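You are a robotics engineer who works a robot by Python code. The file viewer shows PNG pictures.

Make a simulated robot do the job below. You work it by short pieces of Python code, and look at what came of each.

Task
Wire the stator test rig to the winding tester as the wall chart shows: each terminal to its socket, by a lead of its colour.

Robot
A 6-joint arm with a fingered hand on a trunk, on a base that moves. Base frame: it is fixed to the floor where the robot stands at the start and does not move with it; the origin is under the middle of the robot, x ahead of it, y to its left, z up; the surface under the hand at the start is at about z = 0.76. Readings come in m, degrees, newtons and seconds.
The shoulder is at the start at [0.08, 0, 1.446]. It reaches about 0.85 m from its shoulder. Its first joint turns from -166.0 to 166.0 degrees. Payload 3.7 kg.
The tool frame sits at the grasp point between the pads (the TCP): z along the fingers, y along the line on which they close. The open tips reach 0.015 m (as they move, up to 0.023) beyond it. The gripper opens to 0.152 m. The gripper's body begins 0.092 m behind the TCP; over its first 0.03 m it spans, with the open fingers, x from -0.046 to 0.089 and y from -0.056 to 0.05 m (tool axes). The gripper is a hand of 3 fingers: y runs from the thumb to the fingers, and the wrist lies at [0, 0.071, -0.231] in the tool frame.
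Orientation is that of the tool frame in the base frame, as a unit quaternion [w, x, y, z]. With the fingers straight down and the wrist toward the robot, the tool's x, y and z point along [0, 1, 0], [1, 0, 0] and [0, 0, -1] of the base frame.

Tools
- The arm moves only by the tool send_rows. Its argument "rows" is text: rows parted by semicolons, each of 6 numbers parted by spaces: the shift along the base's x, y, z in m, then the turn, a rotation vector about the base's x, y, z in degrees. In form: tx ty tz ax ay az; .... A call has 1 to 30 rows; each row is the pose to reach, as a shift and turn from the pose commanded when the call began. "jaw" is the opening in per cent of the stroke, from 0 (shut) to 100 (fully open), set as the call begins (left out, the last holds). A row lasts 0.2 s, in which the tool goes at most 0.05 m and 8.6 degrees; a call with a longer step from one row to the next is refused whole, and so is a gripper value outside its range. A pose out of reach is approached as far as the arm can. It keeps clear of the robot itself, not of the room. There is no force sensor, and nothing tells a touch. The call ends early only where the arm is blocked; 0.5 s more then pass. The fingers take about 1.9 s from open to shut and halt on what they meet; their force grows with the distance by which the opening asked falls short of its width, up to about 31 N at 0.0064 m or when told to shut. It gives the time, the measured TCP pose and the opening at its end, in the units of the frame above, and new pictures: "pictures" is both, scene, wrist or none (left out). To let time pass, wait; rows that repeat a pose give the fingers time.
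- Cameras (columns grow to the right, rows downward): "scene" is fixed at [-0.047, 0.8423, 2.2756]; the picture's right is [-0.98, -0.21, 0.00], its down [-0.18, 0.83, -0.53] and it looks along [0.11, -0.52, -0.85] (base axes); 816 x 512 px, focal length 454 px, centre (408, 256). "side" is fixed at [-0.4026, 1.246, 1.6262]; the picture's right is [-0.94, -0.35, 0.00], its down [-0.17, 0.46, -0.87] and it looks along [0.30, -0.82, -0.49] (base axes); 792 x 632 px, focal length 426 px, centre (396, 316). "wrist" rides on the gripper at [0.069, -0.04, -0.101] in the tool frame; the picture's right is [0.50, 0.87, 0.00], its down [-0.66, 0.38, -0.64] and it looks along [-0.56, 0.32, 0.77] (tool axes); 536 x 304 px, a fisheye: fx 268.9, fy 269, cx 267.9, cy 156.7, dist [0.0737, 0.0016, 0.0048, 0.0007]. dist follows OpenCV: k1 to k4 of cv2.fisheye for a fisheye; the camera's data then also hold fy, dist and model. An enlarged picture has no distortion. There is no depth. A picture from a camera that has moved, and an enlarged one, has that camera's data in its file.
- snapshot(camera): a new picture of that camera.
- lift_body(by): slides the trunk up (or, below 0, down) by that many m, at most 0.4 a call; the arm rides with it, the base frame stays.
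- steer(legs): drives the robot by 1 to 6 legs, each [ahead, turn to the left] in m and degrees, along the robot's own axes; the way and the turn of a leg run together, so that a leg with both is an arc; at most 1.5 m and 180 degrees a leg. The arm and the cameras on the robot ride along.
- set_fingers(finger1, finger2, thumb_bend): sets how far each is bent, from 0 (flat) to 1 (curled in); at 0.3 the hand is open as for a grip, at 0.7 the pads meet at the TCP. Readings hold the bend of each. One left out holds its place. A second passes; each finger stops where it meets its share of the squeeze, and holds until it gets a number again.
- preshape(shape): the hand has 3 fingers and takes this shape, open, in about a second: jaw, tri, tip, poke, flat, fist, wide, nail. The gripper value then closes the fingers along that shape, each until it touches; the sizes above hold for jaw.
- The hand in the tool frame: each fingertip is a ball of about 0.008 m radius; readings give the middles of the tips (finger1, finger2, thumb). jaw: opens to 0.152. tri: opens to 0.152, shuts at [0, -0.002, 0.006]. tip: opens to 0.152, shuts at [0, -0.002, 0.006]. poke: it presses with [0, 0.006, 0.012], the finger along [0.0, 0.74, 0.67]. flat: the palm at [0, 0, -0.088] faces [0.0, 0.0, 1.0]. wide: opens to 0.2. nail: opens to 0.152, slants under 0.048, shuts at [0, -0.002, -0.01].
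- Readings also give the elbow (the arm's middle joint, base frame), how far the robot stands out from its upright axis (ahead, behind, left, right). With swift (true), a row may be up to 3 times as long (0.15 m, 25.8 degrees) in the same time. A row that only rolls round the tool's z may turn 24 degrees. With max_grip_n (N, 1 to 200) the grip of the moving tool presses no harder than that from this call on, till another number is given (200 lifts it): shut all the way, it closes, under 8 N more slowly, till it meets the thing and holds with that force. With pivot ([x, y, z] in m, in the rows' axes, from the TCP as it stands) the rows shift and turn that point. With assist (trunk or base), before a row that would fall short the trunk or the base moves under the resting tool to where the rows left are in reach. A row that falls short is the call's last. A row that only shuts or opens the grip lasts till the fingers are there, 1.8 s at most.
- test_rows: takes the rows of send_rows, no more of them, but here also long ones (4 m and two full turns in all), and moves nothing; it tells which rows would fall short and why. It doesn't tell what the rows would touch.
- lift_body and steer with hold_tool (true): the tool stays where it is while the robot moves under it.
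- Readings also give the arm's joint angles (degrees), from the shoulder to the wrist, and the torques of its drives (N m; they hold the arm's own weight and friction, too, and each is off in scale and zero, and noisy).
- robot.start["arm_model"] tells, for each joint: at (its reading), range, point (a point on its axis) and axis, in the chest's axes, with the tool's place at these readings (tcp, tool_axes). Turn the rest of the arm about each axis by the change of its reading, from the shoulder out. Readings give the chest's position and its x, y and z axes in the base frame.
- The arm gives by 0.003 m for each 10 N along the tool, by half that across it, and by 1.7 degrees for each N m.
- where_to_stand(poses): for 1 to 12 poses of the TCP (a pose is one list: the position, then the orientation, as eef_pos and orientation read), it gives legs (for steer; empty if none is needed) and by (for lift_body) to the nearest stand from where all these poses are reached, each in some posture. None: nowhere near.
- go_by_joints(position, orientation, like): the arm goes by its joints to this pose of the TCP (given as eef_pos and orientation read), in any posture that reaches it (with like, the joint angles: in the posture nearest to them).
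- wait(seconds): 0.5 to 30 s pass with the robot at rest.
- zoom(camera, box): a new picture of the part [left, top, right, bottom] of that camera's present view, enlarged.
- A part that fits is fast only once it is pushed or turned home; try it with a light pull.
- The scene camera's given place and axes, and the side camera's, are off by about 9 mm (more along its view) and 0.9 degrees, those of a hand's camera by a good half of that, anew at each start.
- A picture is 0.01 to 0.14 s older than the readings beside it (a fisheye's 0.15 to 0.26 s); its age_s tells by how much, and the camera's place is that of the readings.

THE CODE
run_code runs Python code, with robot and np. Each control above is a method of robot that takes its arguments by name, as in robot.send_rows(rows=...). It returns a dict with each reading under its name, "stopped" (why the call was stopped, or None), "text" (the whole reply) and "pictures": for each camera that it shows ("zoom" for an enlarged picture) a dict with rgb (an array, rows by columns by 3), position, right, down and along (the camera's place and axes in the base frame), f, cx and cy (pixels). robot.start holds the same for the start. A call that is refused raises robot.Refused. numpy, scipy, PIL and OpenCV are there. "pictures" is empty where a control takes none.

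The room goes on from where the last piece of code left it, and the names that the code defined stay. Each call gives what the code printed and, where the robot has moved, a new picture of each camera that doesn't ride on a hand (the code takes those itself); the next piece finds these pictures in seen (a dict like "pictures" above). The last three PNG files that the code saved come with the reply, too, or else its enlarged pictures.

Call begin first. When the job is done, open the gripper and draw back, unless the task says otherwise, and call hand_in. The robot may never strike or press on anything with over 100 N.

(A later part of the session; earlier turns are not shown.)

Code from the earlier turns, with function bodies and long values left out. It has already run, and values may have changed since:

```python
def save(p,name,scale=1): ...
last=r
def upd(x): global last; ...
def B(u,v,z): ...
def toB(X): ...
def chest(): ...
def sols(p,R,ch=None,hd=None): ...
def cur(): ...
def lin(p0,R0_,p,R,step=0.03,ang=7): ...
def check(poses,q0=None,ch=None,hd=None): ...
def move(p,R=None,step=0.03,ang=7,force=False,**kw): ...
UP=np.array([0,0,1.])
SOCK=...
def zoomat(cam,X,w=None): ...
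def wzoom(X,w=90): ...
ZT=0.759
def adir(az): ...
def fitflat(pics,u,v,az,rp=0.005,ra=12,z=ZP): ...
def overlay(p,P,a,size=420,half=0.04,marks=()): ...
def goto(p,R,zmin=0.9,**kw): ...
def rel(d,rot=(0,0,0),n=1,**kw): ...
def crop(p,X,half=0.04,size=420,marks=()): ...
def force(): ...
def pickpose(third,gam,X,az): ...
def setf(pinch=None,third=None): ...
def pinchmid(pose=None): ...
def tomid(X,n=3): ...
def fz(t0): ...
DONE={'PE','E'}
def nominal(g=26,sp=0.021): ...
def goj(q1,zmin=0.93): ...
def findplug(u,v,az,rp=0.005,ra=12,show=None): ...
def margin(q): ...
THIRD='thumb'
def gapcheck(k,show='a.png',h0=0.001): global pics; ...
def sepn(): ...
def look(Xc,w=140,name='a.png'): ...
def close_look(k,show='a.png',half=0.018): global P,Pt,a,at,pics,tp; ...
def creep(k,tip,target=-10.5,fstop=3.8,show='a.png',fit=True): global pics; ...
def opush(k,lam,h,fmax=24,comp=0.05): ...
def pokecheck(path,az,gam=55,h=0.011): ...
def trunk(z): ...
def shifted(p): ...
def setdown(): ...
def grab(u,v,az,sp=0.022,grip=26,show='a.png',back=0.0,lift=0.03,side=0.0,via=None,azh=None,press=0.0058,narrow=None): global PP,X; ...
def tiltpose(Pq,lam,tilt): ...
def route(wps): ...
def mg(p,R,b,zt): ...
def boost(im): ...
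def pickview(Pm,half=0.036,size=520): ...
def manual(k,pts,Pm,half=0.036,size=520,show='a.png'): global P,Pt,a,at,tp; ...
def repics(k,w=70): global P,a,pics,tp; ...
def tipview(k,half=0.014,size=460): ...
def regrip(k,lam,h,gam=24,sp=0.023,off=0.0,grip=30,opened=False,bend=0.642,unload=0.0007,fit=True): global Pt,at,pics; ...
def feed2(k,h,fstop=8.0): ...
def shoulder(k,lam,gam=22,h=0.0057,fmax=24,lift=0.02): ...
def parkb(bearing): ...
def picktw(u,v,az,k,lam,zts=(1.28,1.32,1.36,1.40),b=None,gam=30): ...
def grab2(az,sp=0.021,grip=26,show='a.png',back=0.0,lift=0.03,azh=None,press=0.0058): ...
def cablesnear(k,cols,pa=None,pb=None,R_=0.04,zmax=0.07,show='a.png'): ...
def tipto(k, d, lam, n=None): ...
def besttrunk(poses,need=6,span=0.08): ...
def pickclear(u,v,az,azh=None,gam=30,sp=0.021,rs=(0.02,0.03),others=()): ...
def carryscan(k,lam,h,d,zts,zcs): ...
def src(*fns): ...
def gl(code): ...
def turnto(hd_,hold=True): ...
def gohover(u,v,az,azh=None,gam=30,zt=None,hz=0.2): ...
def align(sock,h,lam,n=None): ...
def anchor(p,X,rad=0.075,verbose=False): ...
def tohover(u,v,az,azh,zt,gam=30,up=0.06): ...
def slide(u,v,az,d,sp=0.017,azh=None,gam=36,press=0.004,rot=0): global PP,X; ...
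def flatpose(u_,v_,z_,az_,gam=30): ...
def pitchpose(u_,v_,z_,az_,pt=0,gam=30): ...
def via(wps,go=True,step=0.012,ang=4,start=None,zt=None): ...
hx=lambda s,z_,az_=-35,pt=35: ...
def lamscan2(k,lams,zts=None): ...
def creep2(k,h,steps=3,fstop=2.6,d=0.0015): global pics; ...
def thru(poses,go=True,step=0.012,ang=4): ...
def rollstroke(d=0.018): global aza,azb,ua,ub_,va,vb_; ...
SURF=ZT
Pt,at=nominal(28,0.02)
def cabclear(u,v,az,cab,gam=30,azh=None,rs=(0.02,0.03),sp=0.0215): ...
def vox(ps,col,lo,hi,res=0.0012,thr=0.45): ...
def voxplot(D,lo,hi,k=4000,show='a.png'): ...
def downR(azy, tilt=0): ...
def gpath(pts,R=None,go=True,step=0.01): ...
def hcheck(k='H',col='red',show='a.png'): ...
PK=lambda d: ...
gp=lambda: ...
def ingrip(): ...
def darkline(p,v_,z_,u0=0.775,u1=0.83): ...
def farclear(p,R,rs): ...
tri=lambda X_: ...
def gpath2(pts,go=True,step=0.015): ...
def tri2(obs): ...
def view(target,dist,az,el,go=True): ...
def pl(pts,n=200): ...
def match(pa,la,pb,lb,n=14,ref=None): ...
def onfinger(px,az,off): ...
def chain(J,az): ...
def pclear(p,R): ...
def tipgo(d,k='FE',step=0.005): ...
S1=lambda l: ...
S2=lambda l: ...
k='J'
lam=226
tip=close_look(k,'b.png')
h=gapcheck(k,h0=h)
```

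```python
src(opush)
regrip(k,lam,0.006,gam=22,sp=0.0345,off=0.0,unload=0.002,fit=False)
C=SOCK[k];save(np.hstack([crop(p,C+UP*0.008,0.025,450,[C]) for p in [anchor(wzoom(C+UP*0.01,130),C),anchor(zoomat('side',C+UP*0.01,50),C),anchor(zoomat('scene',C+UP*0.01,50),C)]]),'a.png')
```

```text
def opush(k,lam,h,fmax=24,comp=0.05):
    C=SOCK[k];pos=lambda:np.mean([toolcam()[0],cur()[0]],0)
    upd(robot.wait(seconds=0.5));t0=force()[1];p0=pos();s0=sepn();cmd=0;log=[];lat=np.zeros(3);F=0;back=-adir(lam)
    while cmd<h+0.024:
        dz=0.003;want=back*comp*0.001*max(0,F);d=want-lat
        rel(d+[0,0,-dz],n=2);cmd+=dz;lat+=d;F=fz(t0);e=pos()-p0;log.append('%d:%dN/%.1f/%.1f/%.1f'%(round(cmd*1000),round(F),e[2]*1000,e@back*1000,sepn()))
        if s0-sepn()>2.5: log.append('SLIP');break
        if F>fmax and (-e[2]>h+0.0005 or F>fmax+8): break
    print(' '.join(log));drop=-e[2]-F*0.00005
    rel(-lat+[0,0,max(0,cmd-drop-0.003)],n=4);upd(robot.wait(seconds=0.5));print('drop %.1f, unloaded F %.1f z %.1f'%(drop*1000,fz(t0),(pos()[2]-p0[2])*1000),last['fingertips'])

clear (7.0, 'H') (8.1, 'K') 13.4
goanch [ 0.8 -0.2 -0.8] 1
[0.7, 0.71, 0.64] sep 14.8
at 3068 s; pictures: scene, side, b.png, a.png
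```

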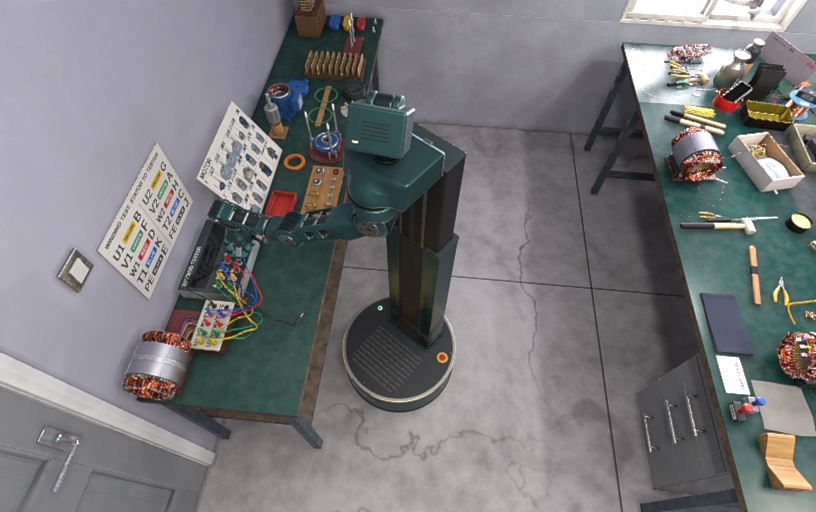

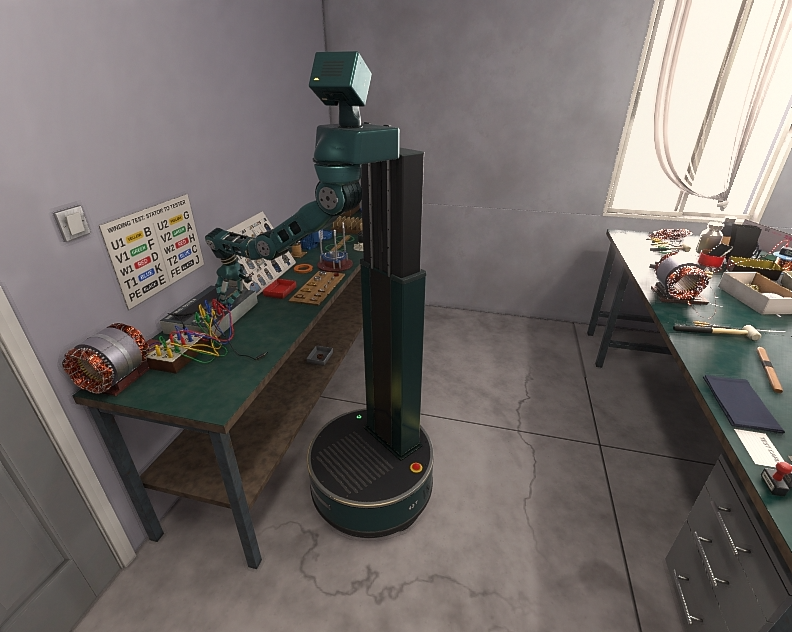

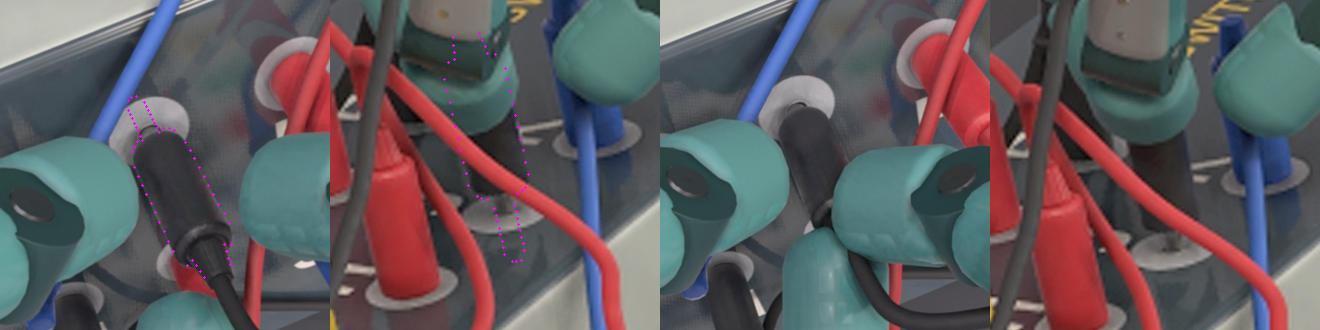

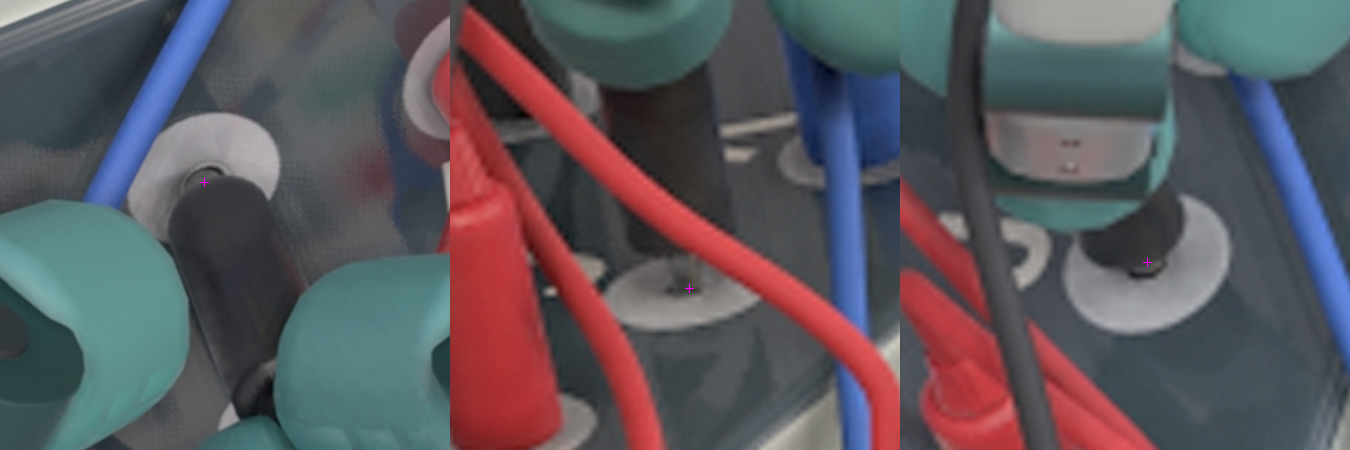

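```python
opush(k,lam,0.0067,fmax=24,comp=-0.04)
rel([0,0,0.004]);setf(0.642,0.64);upd(robot.wait(seconds=0.5));rel([0,0,0.02],n=3);h=gapcheck(k)
```

```text
3:5N/-0.2/1.6/13.8 6:9N/-2.7/0.7/13.8 9:12N/-3.3/0.7/13.8 12:10N/-6.3/1.7/13.8 15:21N/-7.0/1.3/13.6 18:21N/-9.3/1.9/15.8 21:26N/-8.9/1.0/17.1
drop 7.6, unloaded F 4.6 z -8.8 [[0.011, 0.0066, 0.0031], [-0.0066, 0.0041, 0.0053], [0.0001, -0.0192, 0.0057]]
J gap 0.1 [ 0.4 -0.4] 0.24
at 3080 s; pictures: scene, side, a.png
```

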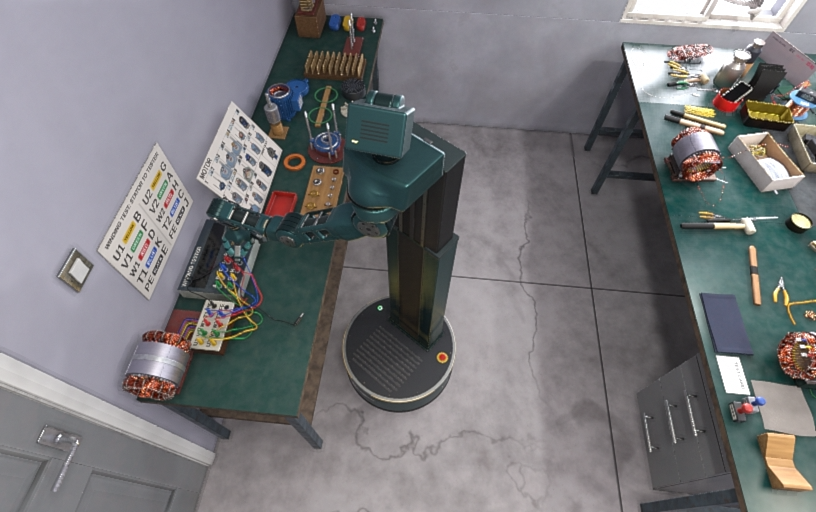

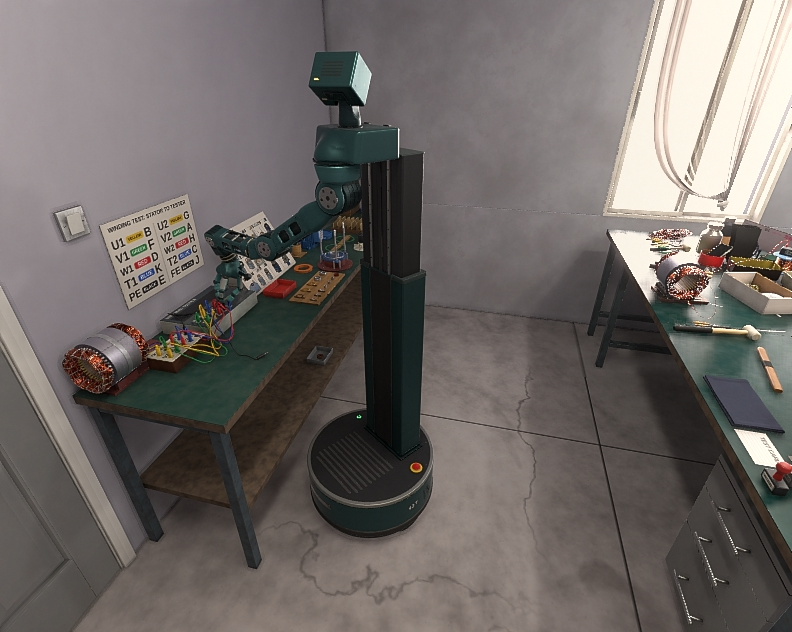

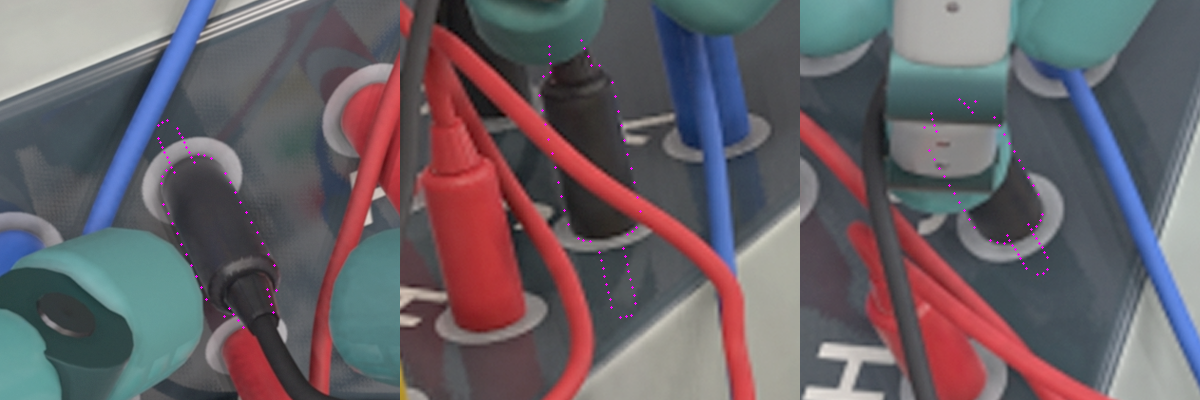

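```python
DONE.add('J')
upd(robot.lift_body(by=0.03));upd(robot.wait(seconds=0.5))
look(SOCK['J']+UP*0.05,70,'b.png')
upd(robot.lift_body(by=0.04));upd(robot.wait(seconds=0.5))
look(SOCK['J']+B(-0.05,0.05,0.04),130)
```

```text
at 3083 s; pictures: scene, side, b.png, a.png
```

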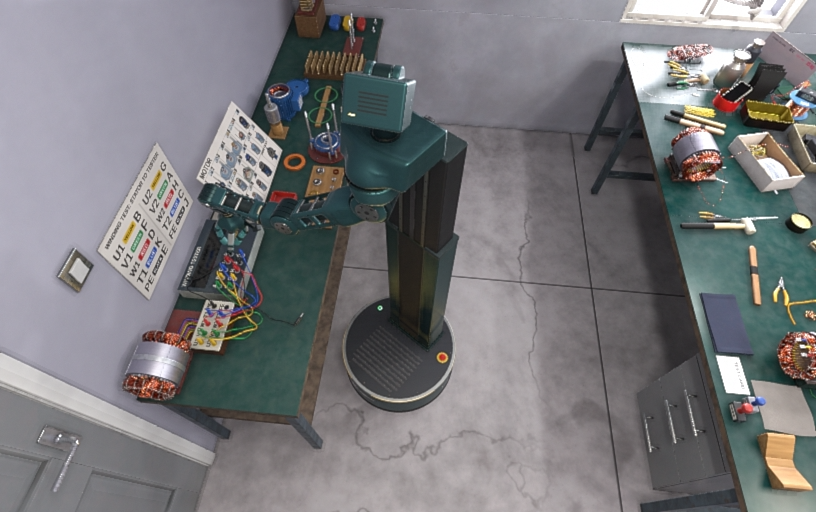

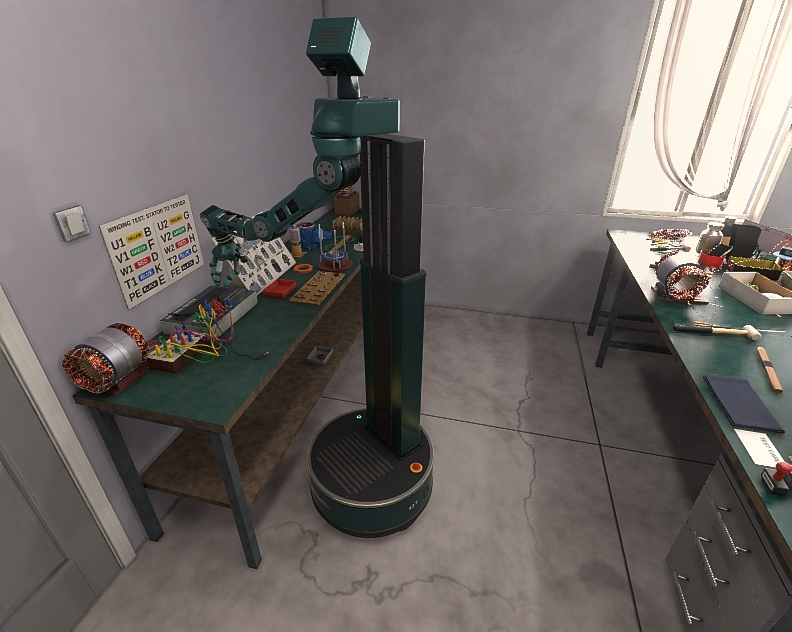

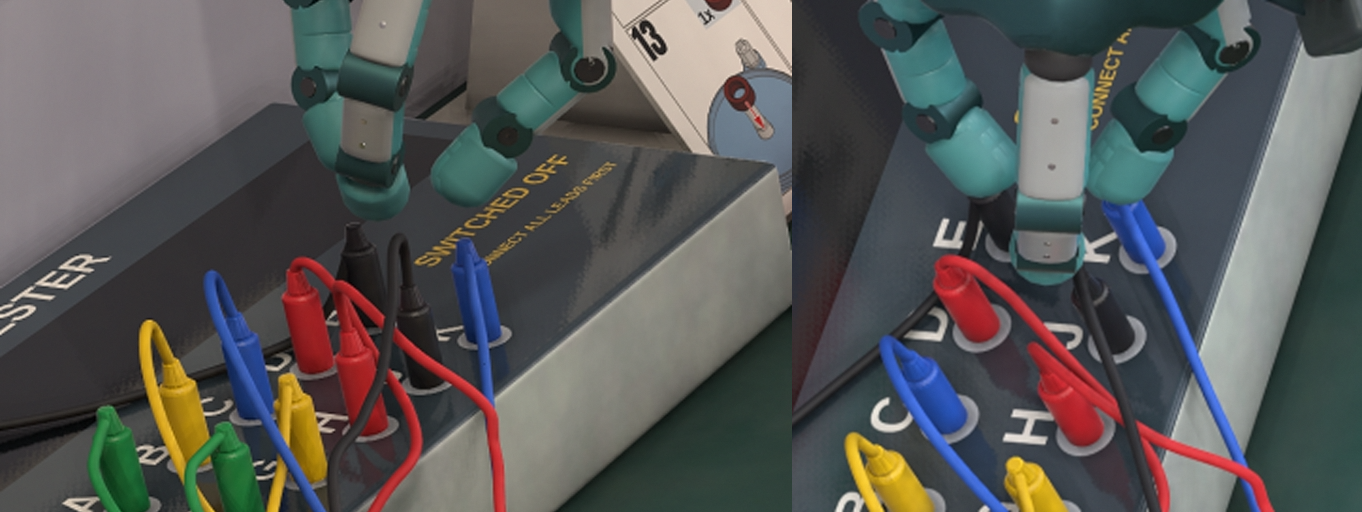

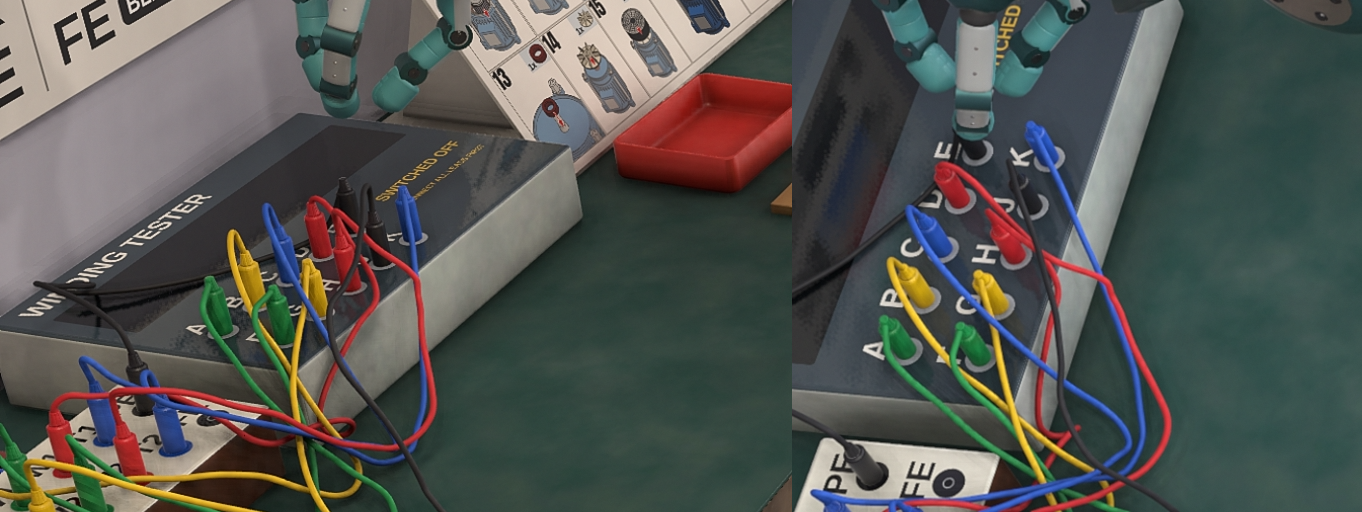

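```python
rel(B(-0.06,0,0.03),n=4);parkb(-10)
rA=findplug(0.487,0.19,-108,rp=0.02,ra=25,show='a.png')
look(B(0.55,0.2,ZT),120,'b.png')
for b in [(0.149,0.058,55),(0.149,0.25,55),(0.149,0.32,55),(0.149,0.40,55),(0.10,0.32,55),(0.10,0.40,55),(0.149,0.48,55)]:
    print(b,end=' ');picktw(*rA,'FE',225,zts=(1.25,1.3,1.36,1.40),b=b)
```

```text
!! None ['out of reach, approached as far as the arm can: row 3 (row 3: joint 5 at its end (1 is at the shoulder); short by 0.013 m and 0.0 degrees)']
plug [   0.4892    0.1882 -112.9655    0.5487]
(0.149, 0.058, 55) (np.float64(0.489), np.float64(0.188), -113) FE 225 1.25:- - | 1.30:- - | 1.36:- s7 | 1.40:- s16
(0.149, 0.25, 55) (np.float64(0.489), np.float64(0.188), -113) FE 225 1.25:- - | 1.30:- s4 | 1.36:- s17 | 1.40:- s11
(0.149, 0.32, 55) (np.float64(0.489), np.float64(0.188), -113) FE 225 1.25:- s3 | 1.30:- s13 | 1.36:- s3 | 1.40:- -
(0.149, 0.4, 55) (np.float64(0.489), np.float64(0.188), -113) FE 225 1.25:m5 j5 -94 - | 1.30:- - | 1.36:- - | 1.40:- -
(0.1, 0.32, 55) (np.float64(0.489), np.float64(0.188), -113) FE 225 1.25:- - | 1.30:- - | 1.36:- - | 1.40:- -
(0.1, 0.4, 55) (np.float64(0.489), np.float64(0.188), -113) FE 225 1.25:- - | 1.30:- - | 1.36:- - | 1.40:- -
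(0.149, 0.48, 55) (np.float64(0.489), np.float64(0.188), -113) FE 225 1.25:m16 j5 -97 - | 1.30:- - | 1.36:- - | 1.40:- -
at 3087 s; pictures: scene, side, a.png, b.png
```

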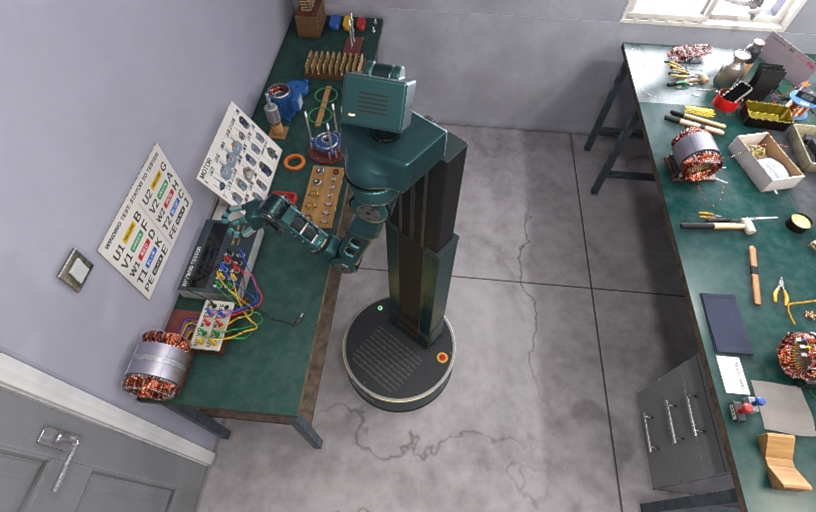

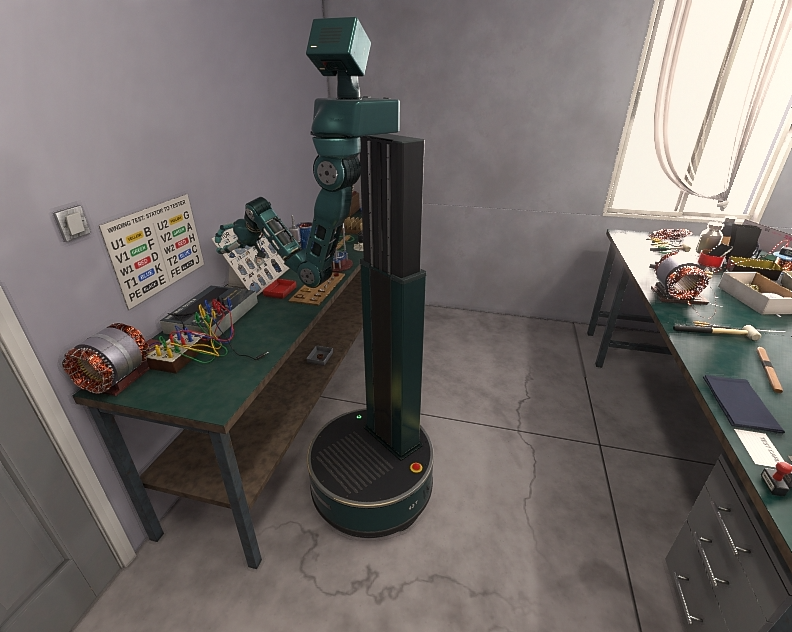

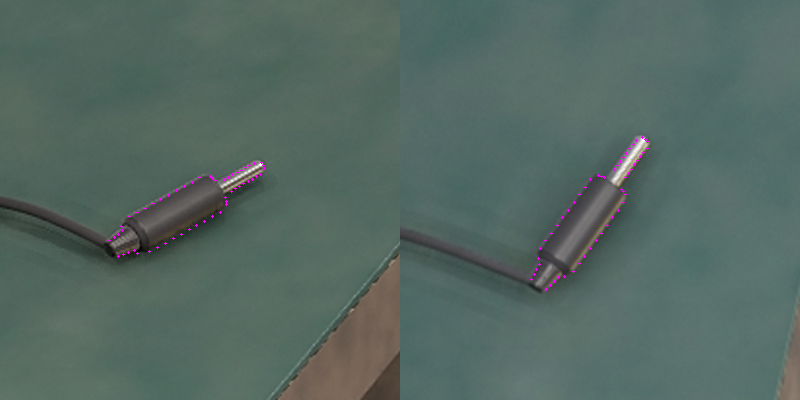

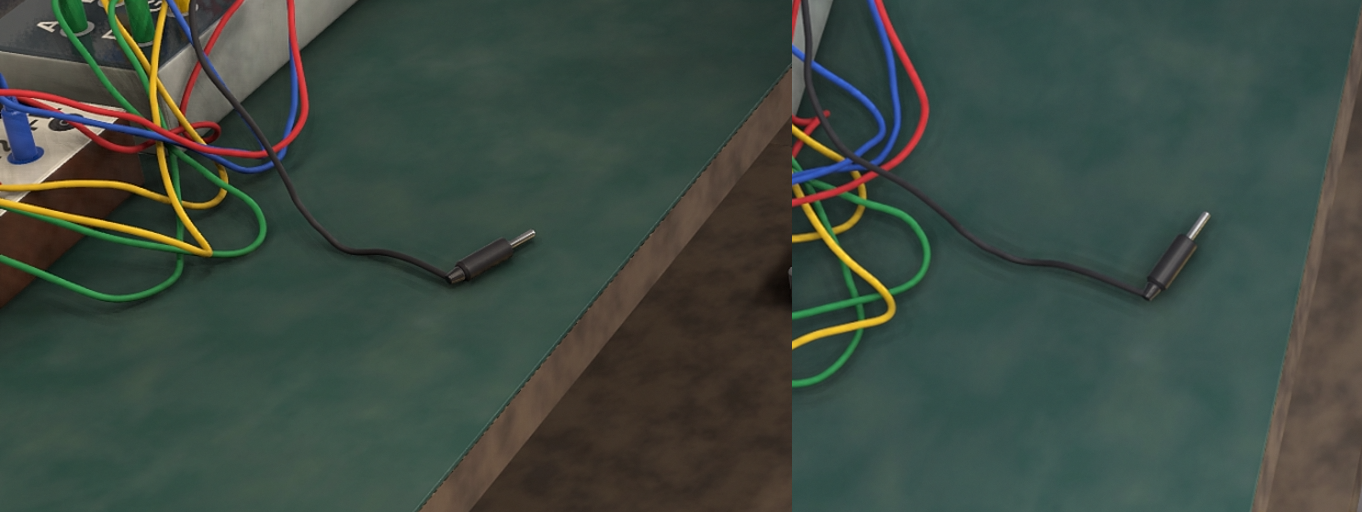

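```python
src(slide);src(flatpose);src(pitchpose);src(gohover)
for (u,v,az) in [(0.60,0.05,-55),(0.58,0.08,-50),(0.57,0.10,-45),(0.56,0.12,-40),(0.55,0.12,-60),(0.54,0.15,-70)]:
    for b in [(0.149,0.058,55),(0.149,0.16,55),(0.149,0.25,55)]:
        print(b,end=' ');picktw(u,v,az,'FE',222,zts=(1.25,1.3,1.36,1.40),b=b)
```

```text
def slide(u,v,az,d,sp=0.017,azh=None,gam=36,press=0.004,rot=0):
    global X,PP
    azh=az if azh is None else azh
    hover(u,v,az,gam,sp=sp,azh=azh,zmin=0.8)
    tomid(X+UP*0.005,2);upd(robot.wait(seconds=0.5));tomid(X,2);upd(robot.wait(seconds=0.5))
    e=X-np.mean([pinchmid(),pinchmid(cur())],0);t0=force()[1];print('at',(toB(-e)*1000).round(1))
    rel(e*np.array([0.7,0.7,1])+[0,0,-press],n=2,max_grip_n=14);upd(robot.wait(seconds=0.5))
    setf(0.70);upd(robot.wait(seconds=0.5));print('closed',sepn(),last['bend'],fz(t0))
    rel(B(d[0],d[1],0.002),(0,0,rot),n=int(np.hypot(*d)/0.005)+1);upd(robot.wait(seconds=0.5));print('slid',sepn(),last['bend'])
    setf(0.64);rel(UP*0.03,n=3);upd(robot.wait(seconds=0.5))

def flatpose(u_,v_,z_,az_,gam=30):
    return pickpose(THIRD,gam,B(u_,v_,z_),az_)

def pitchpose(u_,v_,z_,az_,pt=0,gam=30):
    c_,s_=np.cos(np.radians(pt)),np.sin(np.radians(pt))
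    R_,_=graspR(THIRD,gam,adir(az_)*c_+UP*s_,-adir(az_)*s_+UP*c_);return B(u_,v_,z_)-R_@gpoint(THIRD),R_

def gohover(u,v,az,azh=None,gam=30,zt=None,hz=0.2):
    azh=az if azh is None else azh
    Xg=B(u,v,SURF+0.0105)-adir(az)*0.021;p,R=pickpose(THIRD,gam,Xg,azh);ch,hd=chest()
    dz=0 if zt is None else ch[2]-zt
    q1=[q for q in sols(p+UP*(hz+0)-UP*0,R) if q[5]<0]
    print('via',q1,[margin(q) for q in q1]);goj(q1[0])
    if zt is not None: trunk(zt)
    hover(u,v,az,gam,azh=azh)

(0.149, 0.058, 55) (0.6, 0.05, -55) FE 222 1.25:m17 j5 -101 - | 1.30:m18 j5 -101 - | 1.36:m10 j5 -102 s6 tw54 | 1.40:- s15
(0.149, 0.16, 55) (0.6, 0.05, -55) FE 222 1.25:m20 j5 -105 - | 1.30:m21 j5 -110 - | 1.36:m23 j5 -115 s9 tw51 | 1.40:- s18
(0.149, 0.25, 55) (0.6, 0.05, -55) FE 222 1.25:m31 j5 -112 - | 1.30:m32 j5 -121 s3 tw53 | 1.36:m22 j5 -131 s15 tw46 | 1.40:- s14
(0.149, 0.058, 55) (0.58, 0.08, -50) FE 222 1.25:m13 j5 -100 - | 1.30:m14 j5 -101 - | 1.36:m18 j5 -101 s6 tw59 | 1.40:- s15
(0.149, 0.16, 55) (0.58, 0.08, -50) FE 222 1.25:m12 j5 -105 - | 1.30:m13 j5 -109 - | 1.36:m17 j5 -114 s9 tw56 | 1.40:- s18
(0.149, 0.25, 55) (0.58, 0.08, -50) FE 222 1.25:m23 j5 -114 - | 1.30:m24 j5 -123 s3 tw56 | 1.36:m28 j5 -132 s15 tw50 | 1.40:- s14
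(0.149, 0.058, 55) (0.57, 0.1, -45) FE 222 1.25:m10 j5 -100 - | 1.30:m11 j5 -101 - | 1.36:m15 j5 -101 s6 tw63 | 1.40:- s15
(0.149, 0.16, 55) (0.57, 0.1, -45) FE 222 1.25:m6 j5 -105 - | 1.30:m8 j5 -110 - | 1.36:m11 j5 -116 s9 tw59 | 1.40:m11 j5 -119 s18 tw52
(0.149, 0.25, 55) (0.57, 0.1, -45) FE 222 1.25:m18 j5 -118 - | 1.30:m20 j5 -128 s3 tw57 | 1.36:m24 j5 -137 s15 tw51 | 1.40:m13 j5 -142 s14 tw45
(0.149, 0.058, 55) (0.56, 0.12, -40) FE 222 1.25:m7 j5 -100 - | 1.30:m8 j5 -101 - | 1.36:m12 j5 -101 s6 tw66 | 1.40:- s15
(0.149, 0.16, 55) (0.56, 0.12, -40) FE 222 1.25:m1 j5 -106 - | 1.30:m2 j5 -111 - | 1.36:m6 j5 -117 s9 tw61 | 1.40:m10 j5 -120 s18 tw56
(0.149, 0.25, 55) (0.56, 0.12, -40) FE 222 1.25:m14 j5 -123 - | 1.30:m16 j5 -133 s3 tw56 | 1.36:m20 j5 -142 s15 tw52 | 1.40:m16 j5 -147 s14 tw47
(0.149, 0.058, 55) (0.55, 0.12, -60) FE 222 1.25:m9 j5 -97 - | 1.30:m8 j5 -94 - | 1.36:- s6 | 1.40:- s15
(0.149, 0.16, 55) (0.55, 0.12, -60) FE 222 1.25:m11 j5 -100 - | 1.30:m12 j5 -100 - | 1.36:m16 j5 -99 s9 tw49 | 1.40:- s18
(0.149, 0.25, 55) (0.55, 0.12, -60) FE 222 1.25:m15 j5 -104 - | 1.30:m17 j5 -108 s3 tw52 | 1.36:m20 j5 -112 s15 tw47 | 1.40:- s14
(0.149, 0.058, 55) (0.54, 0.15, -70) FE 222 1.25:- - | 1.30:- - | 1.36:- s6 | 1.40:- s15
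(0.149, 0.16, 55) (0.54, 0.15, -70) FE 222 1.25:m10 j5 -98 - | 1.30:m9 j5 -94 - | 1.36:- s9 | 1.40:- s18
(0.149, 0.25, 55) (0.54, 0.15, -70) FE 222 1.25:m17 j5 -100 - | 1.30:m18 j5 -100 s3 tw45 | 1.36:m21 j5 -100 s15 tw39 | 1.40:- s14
at 3087 s; pictures: none, as the robot has not moved
```

```python
Pt_s,at_s=Pt.copy(),at.copy();Pt,at=nominal(30,0.0205)
lamscan2('FE',[170,185,200,210,220,230,240,255],[1.33,1.36,1.39,1.42])
ch,hd=chest()
for gam in (50,65,80):
  for nm,(u,v,az) in (('from',rA),('to',(0.59,0.065,-55))):
    for rev in (0,180):
        Xg=B(u,v,SURF+0.0105)-adir(az)*0.016;p,R=pickpose(THIRD,gam,Xg,az+rev)
        print(gam,nm,rev,[(zt,[(q.round().astype(int).tolist(),round(margin(q))) for q in sols(p,R,np.r_[ch[:2],zt],hd) if q[5]<0]) for zt in (1.32,1.40)])
```

```text
170 (-1.1, 'T2') (-1.4, 'T2') [[6, 3], [12, 9], [20, 16], [18, 24]]
185 (-0.2, 'T2') (-0.7, 'T2') [[4, 1], [11, 8], [18, 14], [20, 22]]
200 (3.3, 'T2') (2.8, 'T2') [[5, 2], [11, 8], [19, 15], [19, 23]]
210 (6.5, 'T2') (6.1, 'T2') [[6, 3], [13, 10], [21, 17], [16, 23]]
220 (9.8, 'T2') (9.6, 'T2') [[9, 5], [15, 12], [23, 19], [10, 19]]
230 (11.0, 'rig') (11.0, 'rig') [[12, 8], [19, 15], [20, 22], [-1, 12]]
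240 (8.8, 'tester') (8.8, 'tester') [[15, 12], [23, 19], [12, 19], [-1, -1]]
255 (4.7, 'F') (4.7, 'F') [[22, 19], [12, 19], [-1, 0], [-1, -1]]
50 from 0 [(1.32, []), (1.4, [])]
50 from 180 [(1.32, [([80, -7, 0, 91, 80, -90, 83], 25)]), (1.4, [([80, -1, 0, 65, 80, -87, 64], 28)])]
50 to 0 [(1.32, [([32, 1, 0, 81, -81, -78, -85], 21)]), (1.4, [([32, 8, 0, 53, -87, -75, -63], 28)])]
50 to 180 [(1.32, []), (1.4, [])]
65 from 0 [(1.32, []), (1.4, [])]
65 from 180 [(1.32, [([70, -8, 0, 102, 64, -84, 97], 30)]), (1.4, [([70, -5, 0, 81, 67, -76, 80], 33)])]
65 to 0 [(1.32, [([39, 2, 0, 91, -63, -74, -101], 25)]), (1.4, [([39, 5, 0, 69, -69, -66, -83], 29)])]
65 to 180 [(1.32, []), (1.4, [])]
80 from 0 [(1.32, []), (1.4, [])]
80 from 180 [(1.32, [([58, -6, 0, 107, 47, -82, 112], 26)]), (1.4, [([58, -5, 0, 88, 50, -70, 98], 28)])]
80 to 0 [(1.32, [([48, 5, 0, 94, -44, -75, -116], 33)]), (1.4, [([48, 7, 0, 74, -49, -63, -102], 35)])]
80 to 180 [(1.32, []), (1.4, [])]
at 3087 s; pictures: none, as the robot has not moved
```

```python
def mg2(u,v,azh,gam,zt):
    p,R=pickpose(THIRD,gam,B(u,v,SURF+0.0105),azh);return max([round(margin(q)) for q in sols(p,R,np.r_[ch[:2],zt],hd) if q[5]<0],default=-1)
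azs=list(range(50,141,10));print(azs)
for (u,v) in [(0.495,0.203),(0.53,0.15),(0.58,0.08)]:
    for gam in (55,65,80,95):
        print((u,v),gam,[mg2(u,v,a_,gam,1.36) for a_ in azs])
azs=list(range(-120,-39,10));print(azs)
for (u,v) in [(0.495,0.203),(0.53,0.15),(0.58,0.08),(0.61,0.03)]:
    for gam in (30,50,65,80):
        print((u,v),gam,[mg2(u,v,a_,gam,1.30) for a_ in azs])
```

```text
[50, 60, 70, 80, 90, 100, 110, 120, 130, 140]
(0.495, 0.203) 55 [25, 31, 27, 18, 11, 4, -1, -1, -1, -1]
(0.495, 0.203) 65 [22, 27, 32, 23, 15, 8, 2, -1, -1, -1]
(0.495, 0.203) 80 [20, 24, 27, 28, 21, 14, 8, 2, -1, -1]
(0.495, 0.203) 95 [23, 24, 25, 27, 25, 19, 14, 8, 4, -1]
(0.53, 0.15) 55 [39, 29, 21, 13, 7, 3, -1, -1, -1, -1]
(0.53, 0.15) 65 [35, 34, 25, 17, 10, 5, 0, -1, -1, -1]
(0.53, 0.15) 80 [33, 36, 30, 22, 16, 9, 4, -1, -1, -1]
(0.53, 0.15) 95 [33, 35, 31, 26, 20, 15, 10, 5, 0, -1]
(0.58, 0.08) 55 [34, 25, 18, 9, -1, -1, -1, -1, -1, -1]
(0.58, 0.08) 65 [38, 29, 21, 15, 11, -1, -1, -1, -1, -1]
(0.58, 0.08) 80 [40, 32, 25, 19, 14, 9, 5, 2, 1, 1]
(0.58, 0.08) 95 [39, 33, 28, 23, 18, 13, 8, 4, 1, -1]
[-120, -110, -100, -90, -80, -70, -60, -50, -40]
(0.495, 0.203) 30 [-1, -1, -1, -1, -1, -1, -1, 3, 10]
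(0.495, 0.203) 50 [-1, -1, -1, -1, -1, -1, 5, 12, 12]
(0.495, 0.203) 65 [-1, -1, -1, -1, -1, 2, 9, 16, 11]
(0.495, 0.203) 80 [-1, -1, -1, -1, -1, 6, 13, 16, 14]
(0.53, 0.15) 30 [-1, -1, -1, -1, -1, -1, 6, 14, 13]
(0.53, 0.15) 50 [-1, -1, -1, -1, 0, 7, 15, 15, 9]
(0.53, 0.15) 65 [-1, -1, -1, -1, 4, 12, 20, 15, 11]
(0.53, 0.15) 80 [-1, -1, -1, 1, 8, 14, 22, 19, 17]
(0.58, 0.08) 30 [-1, -1, -1, -1, -1, 11, 20, 19, 12]
(0.58, 0.08) 50 [-1, -1, 1, 6, 13, 21, 22, 17, 13]
(0.58, 0.08) 65 [-1, -1, 3, 10, 17, 25, 27, 23, 21]
(0.58, 0.08) 80 [-1, 0, 6, 12, 19, 26, 33, 32, 31]
(0.61, 0.03) 30 [-1, -1, -1, -1, -1, 19, 30, 24, 20]
(0.61, 0.03) 50 [-1, -1, 5, 14, 22, 31, 29, 25, 22]
(0.61, 0.03) 65 [4, 6, 11, 17, 25, 34, 35, 32, 30]
(0.61, 0.03) 80 [3, 7, 13, 19, 26, 33, 40, 41, 31]
at 3087 s; pictures: none, as the robot has not moved
```

```python
gam=74;u,v,az=rA;azh=az+180
Xg=B(u,v,SURF+0.0105)-adir(az)*0.016;p,R=pickpose(THIRD,gam,Xg,azh)
for zt in (1.28,1.32,1.36):
  for tgt in [(0.585,0.065,107),(0.585,0.065,112),(0.60,0.045,110),(0.60,0.045,120)]:
    p2,R2=pickpose(THIRD,gam,B(tgt[0],tgt[1],SURF+0.0105),tgt[2]);c_=np.r_[ch[:2],zt]
    q0=[q for q in sols(p,R,c_,hd) if q[5]<0][0];ck=check(lin(p,R,p2,R2,0.006,2),q0,c_,hd);print(zt,tgt,ck['ok'],ck['margin'],ck.get('q'))
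```

```text
1.28 (0.585, 0.065, 107) False -8.8 [  77.5   29.6    0.    63.7   50.5 -123.8   68.3]
1.28 (0.585, 0.065, 112) False -11.0 [  76.6   31.4    0.    60.5   48.1 -126.    63.7]
1.28 (0.6, 0.045, 110) False -8.4 [  78.5   35.8    0.    52.3   46.2 -123.4   60.5]
1.28 (0.6, 0.045, 120) False -11.7 [  76.6   40.     0.    44.2   39.7 -126.1   50.1]
1.32 (0.585, 0.065, 107) False -2.1 [  77.5   31.1    0.    52.1   46.1 -117.1   59.6]
1.32 (0.585, 0.065, 112) False -3.7 [  76.6   33.3    0.    48.    43.3 -118.7   54.9]
1.32 (0.6, 0.045, 110) False -1.0 [  78.5   39.3    0.    36.5   41.5 -114.5   50.8]
Traceback (most recent call last):
  File "code507", line 6, in <module>
    q0=[q for q in sols(p,R,c_,hd) if q[5]<0][0];ck=check(lin(p,R,p2,R2,0.006,2),q0,c_,hd);print(zt,tgt,ck['ok'],ck['margin'],ck.get('q'))
                                                                                                                 ~~^^^^^^^^^^
KeyError: 'margin'
at 3087 s; pictures: none, as the robot has not moved
```

```python
setf(0.644,0.15);print(last['fingertips'])
for gam in (84,92):
  Xg=B(u,v,SURF+0.0105)-adir(az)*0.016;p,R=pickpose(THIRD,gam,Xg,azh)
  for zt in (1.33,1.36,1.39):
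    for tgt in [(0.56,0.10,103),(0.575,0.08,108),(0.585,0.065,112),(0.60,0.045,120)]:
        p2,R2=pickpose(THIRD,gam,B(tgt[0],tgt[1],SURF+0.0105),tgt[2]);c_=np.r_[ch[:2],zt]
        q0=[q for q in sols(p,R,c_,hd) if q[5]<0][0];ck=check(lin(p,R,p2,R2,0.006,2),q0,c_,hd);print(gam,zt,tgt,ck['ok'],ck.get('margin'),ck.get('q'))
```

```text
[[0.0173, 0.0099, 0.006], [-0.0168, 0.01, 0.0064], [-0.0006, -0.0889, 0.0021]]
84 1.33 (0.56, 0.1, 103) True 2.1 [  70.4   17.5    0.    76.5   43.4 -112.9   72.4]
84 1.33 (0.575, 0.08, 108) False -0.1 [  72.    22.6    0.    68.5   40.7 -115.1   65. ]
84 1.33 (0.585, 0.065, 112) False -1.3 [  73.    26.6    0.    61.9   38.  -116.3   58.8]
84 1.33 (0.6, 0.045, 120) False -2.0 [  73.7   33.6    0.    49.3   32.2 -116.8   47.3]
84 1.36 (0.56, 0.1, 103) True 7.2 [  70.4   18.2    0.    68.9   41.7 -107.8   67.4]
84 1.36 (0.575, 0.08, 108) True 5.5 [  72.    23.8    0.    60.    38.8 -109.5   59.9]
84 1.36 (0.585, 0.065, 112) True 5.0 [  73.    28.2    0.    52.4   36.  -110.    53.7]
84 1.36 (0.6, 0.045, 120) True 4.9 [  73.7   37.1    0.    35.7   30.  -108.1   41.7]
84 1.39 (0.56, 0.1, 103) True 13.0 [  70.4   19.8    0.    59.6   40.4 -102.    62.2]
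84 1.39 (0.575, 0.08, 108) True 12.3 [  72.    26.1    0.    49.1   37.2 -102.7   54.4]
84 1.39 (0.585, 0.065, 112) True 12.5 [  73.    31.7    0.    38.9   34.3 -101.8   47.7]
84 1.39 (0.6, 0.045, 120) False None None
92 1.33 (0.56, 0.1, 103) True 4.5 [  66.1   14.8    0.    82.6   36.9 -110.5   75.3]
92 1.33 (0.575, 0.08, 108) True 2.1 [  68.2   19.     0.    76.3   34.9 -112.9   67.8]
92 1.33 (0.585, 0.065, 112) True 0.6 [  69.6   22.1    0.    71.4   32.9 -114.4   61.8]
92 1.33 (0.6, 0.045, 120) False -1.3 [  71.    27.4    0.    62.7   28.6 -116.3   50.9]
92 1.36 (0.56, 0.1, 103) True 9.9 [  66.1   15.2    0.    75.6   35.6 -105.1   71.1]
92 1.36 (0.575, 0.08, 108) True 7.7 [  68.2   19.6    0.    68.9   33.5 -107.3   63.7]
92 1.36 (0.585, 0.065, 112) True 6.6 [  69.6   23.     0.    63.5   31.5 -108.4   57.8]
92 1.36 (0.6, 0.045, 120) True 5.5 [  71.    28.8    0.    53.6   27.  -109.5   47.1]
92 1.39 (0.56, 0.1, 103) True 15.7 [ 66.1  16.2   0.   67.4  34.7 -99.3  66.9]
92 1.39 (0.575, 0.08, 108) True 14.1 [  68.2   21.     0.    59.9   32.5 -100.9   59.5]
92 1.39 (0.585, 0.065, 112) True 13.4 [  69.6   24.8    0.    53.6   30.4 -101.6   53.5]
92 1.39 (0.6, 0.045, 120) True 13.2 [  71.    31.9    0.    41.    25.9 -101.    42.7]
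at 3088 s; pictures: scene, side
```

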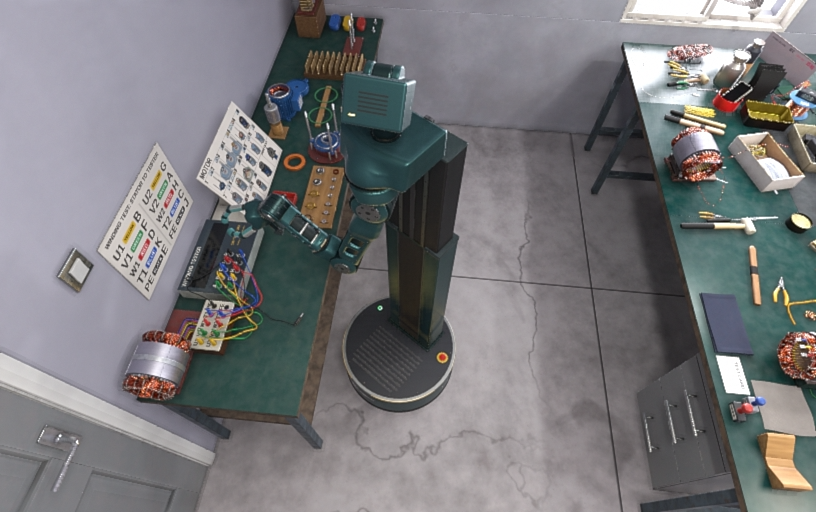

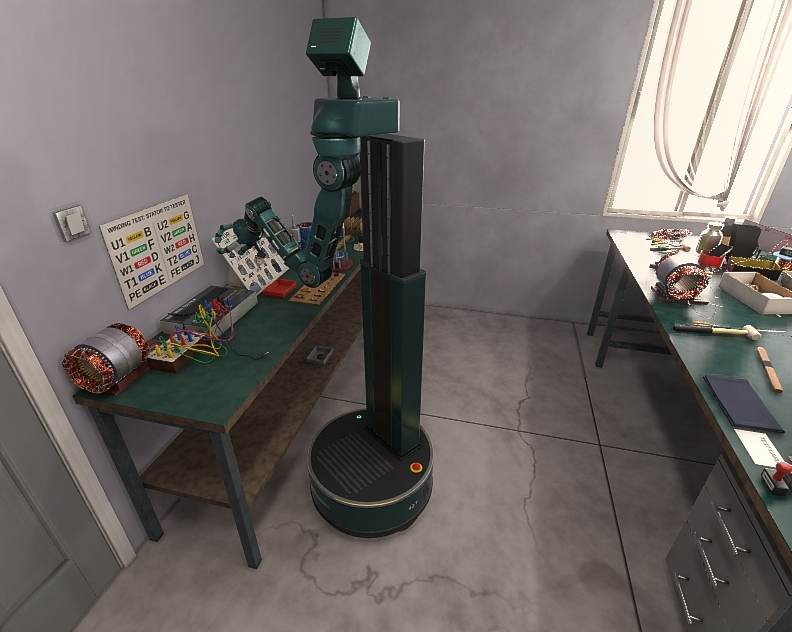

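```python
gam=86;X=B(u,v,SURF+0.0105)-adir(az)*0.016;PP=B(u,v,SURF+0.006);p,R=pickpose(THIRD,gam,X,azh)
q1=[q for q in sols(p+UP*0.19,R) if q[5]<0];print(q1);goj(q1[0]);trunk(1.39)
goto(p+UP*0.06,R,0.8);move(p+UP*0.025,R);upd(robot.wait(seconds=0.5));print(last['fingertips'],last['joint angles'])
tomid(X+UP*0.014,2);upd(robot.wait(seconds=0.5))
r_=fitflat([wzoom(PP-adir(az)*0.01,130)],u,v,az,0.004,7,z=SURF+0.006);print(r_)
save(np.hstack([overlay(p_,PP,adir(az),400,0.05) for p_ in [wzoom(PP,130),zoomat('side',X),zoomat('scene',X)]]),'a.png')
```

```text
[array([  53.1158,    1.7473,    0.    ,  126.973 ,   40.2294, -102.7816,  133.5056])]
trunk 1.395 [53.4, 2.0, 0.0, 126.3, 40.6, -102.7, 133.5]
[[0.0173, 0.0099, 0.006], [-0.0168, 0.01, 0.0064], [0.0001, -0.107, -0.0059]] [52.4, -4.4, 0.0, 96.2, 40.2, -73.8, 110.4]
(np.float64(0.48873003311653435), np.float64(0.1876736198117549), np.float64(-113.87738585350903), np.float64(0.49356613171302005))
at 3099 s; pictures: scene, side, a.png
```

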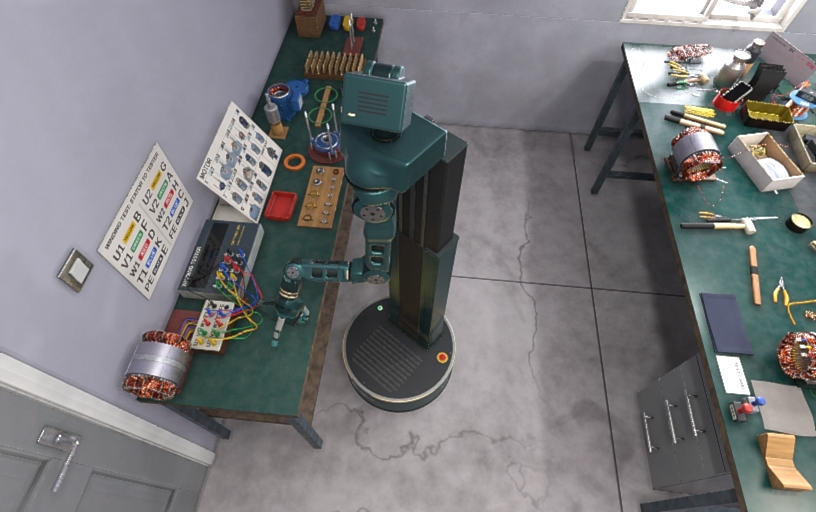

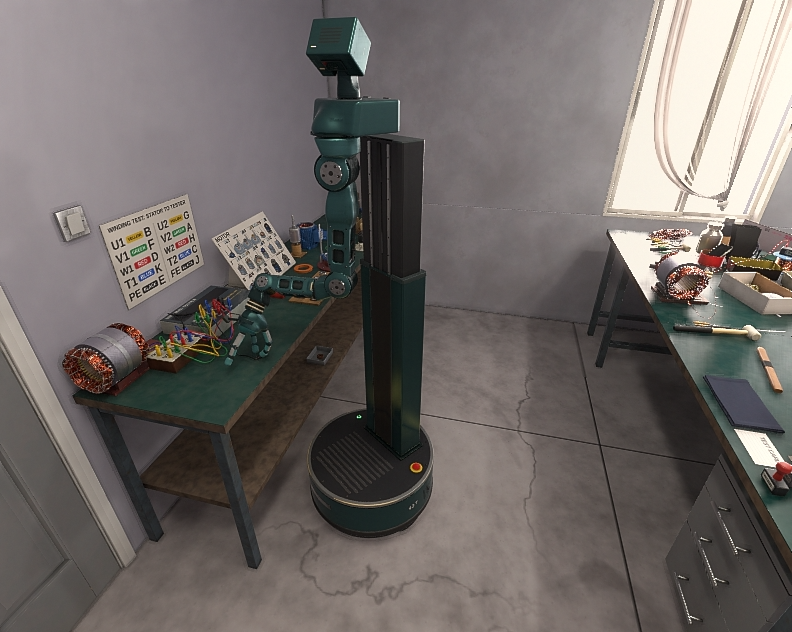

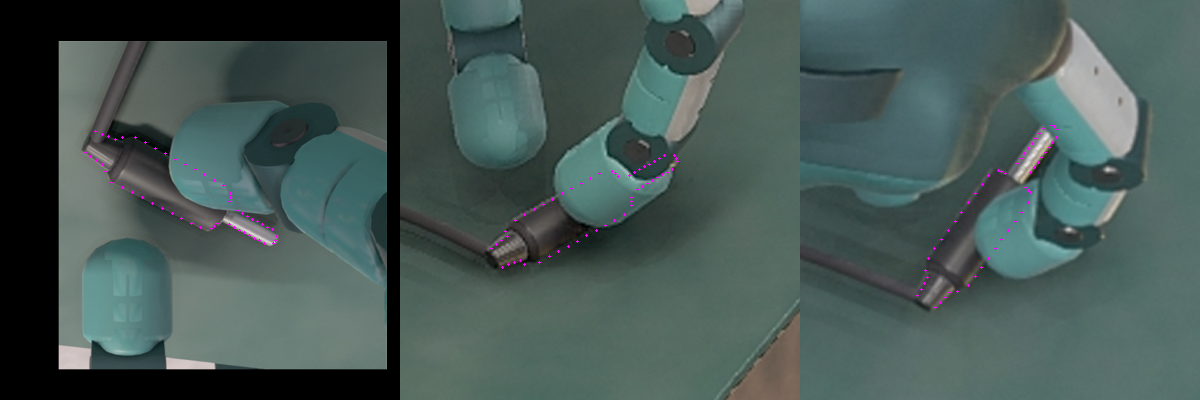

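```python
tomid(X+UP*0.005,2);upd(robot.wait(seconds=0.5));tomid(X,2);upd(robot.wait(seconds=0.5))
e=X-np.mean([pinchmid(),pinchmid(cur())],0);t0=force()[1];print('at',(toB(-e)*1000).round(1))
rel(e*np.array([0.7,0.7,1])+[0,0,-0.003],n=2,max_grip_n=14);upd(robot.wait(seconds=0.5));print(fz(t0))
setf(0.70);upd(robot.wait(seconds=0.5));print('closed',sepn(),last['bend'],fz(t0),(toB(pinchmid()-X)*1000).round(1))
save(np.hstack([overlay(p_,PP,adir(az),400,0.05) for p_ in [wzoom(PP,130),zoomat('side',X),zoomat('scene',X)]]),'a.png')
```

```text
at [-0.2  0.3 -0.1]
6.201985237931464
closed 26.92322417542149 [0.66, 0.66, 0.21] 8.964135347287982 [ 1.1  3.1 -0. ]
at 3105 s; pictures: scene, side, a.png
```

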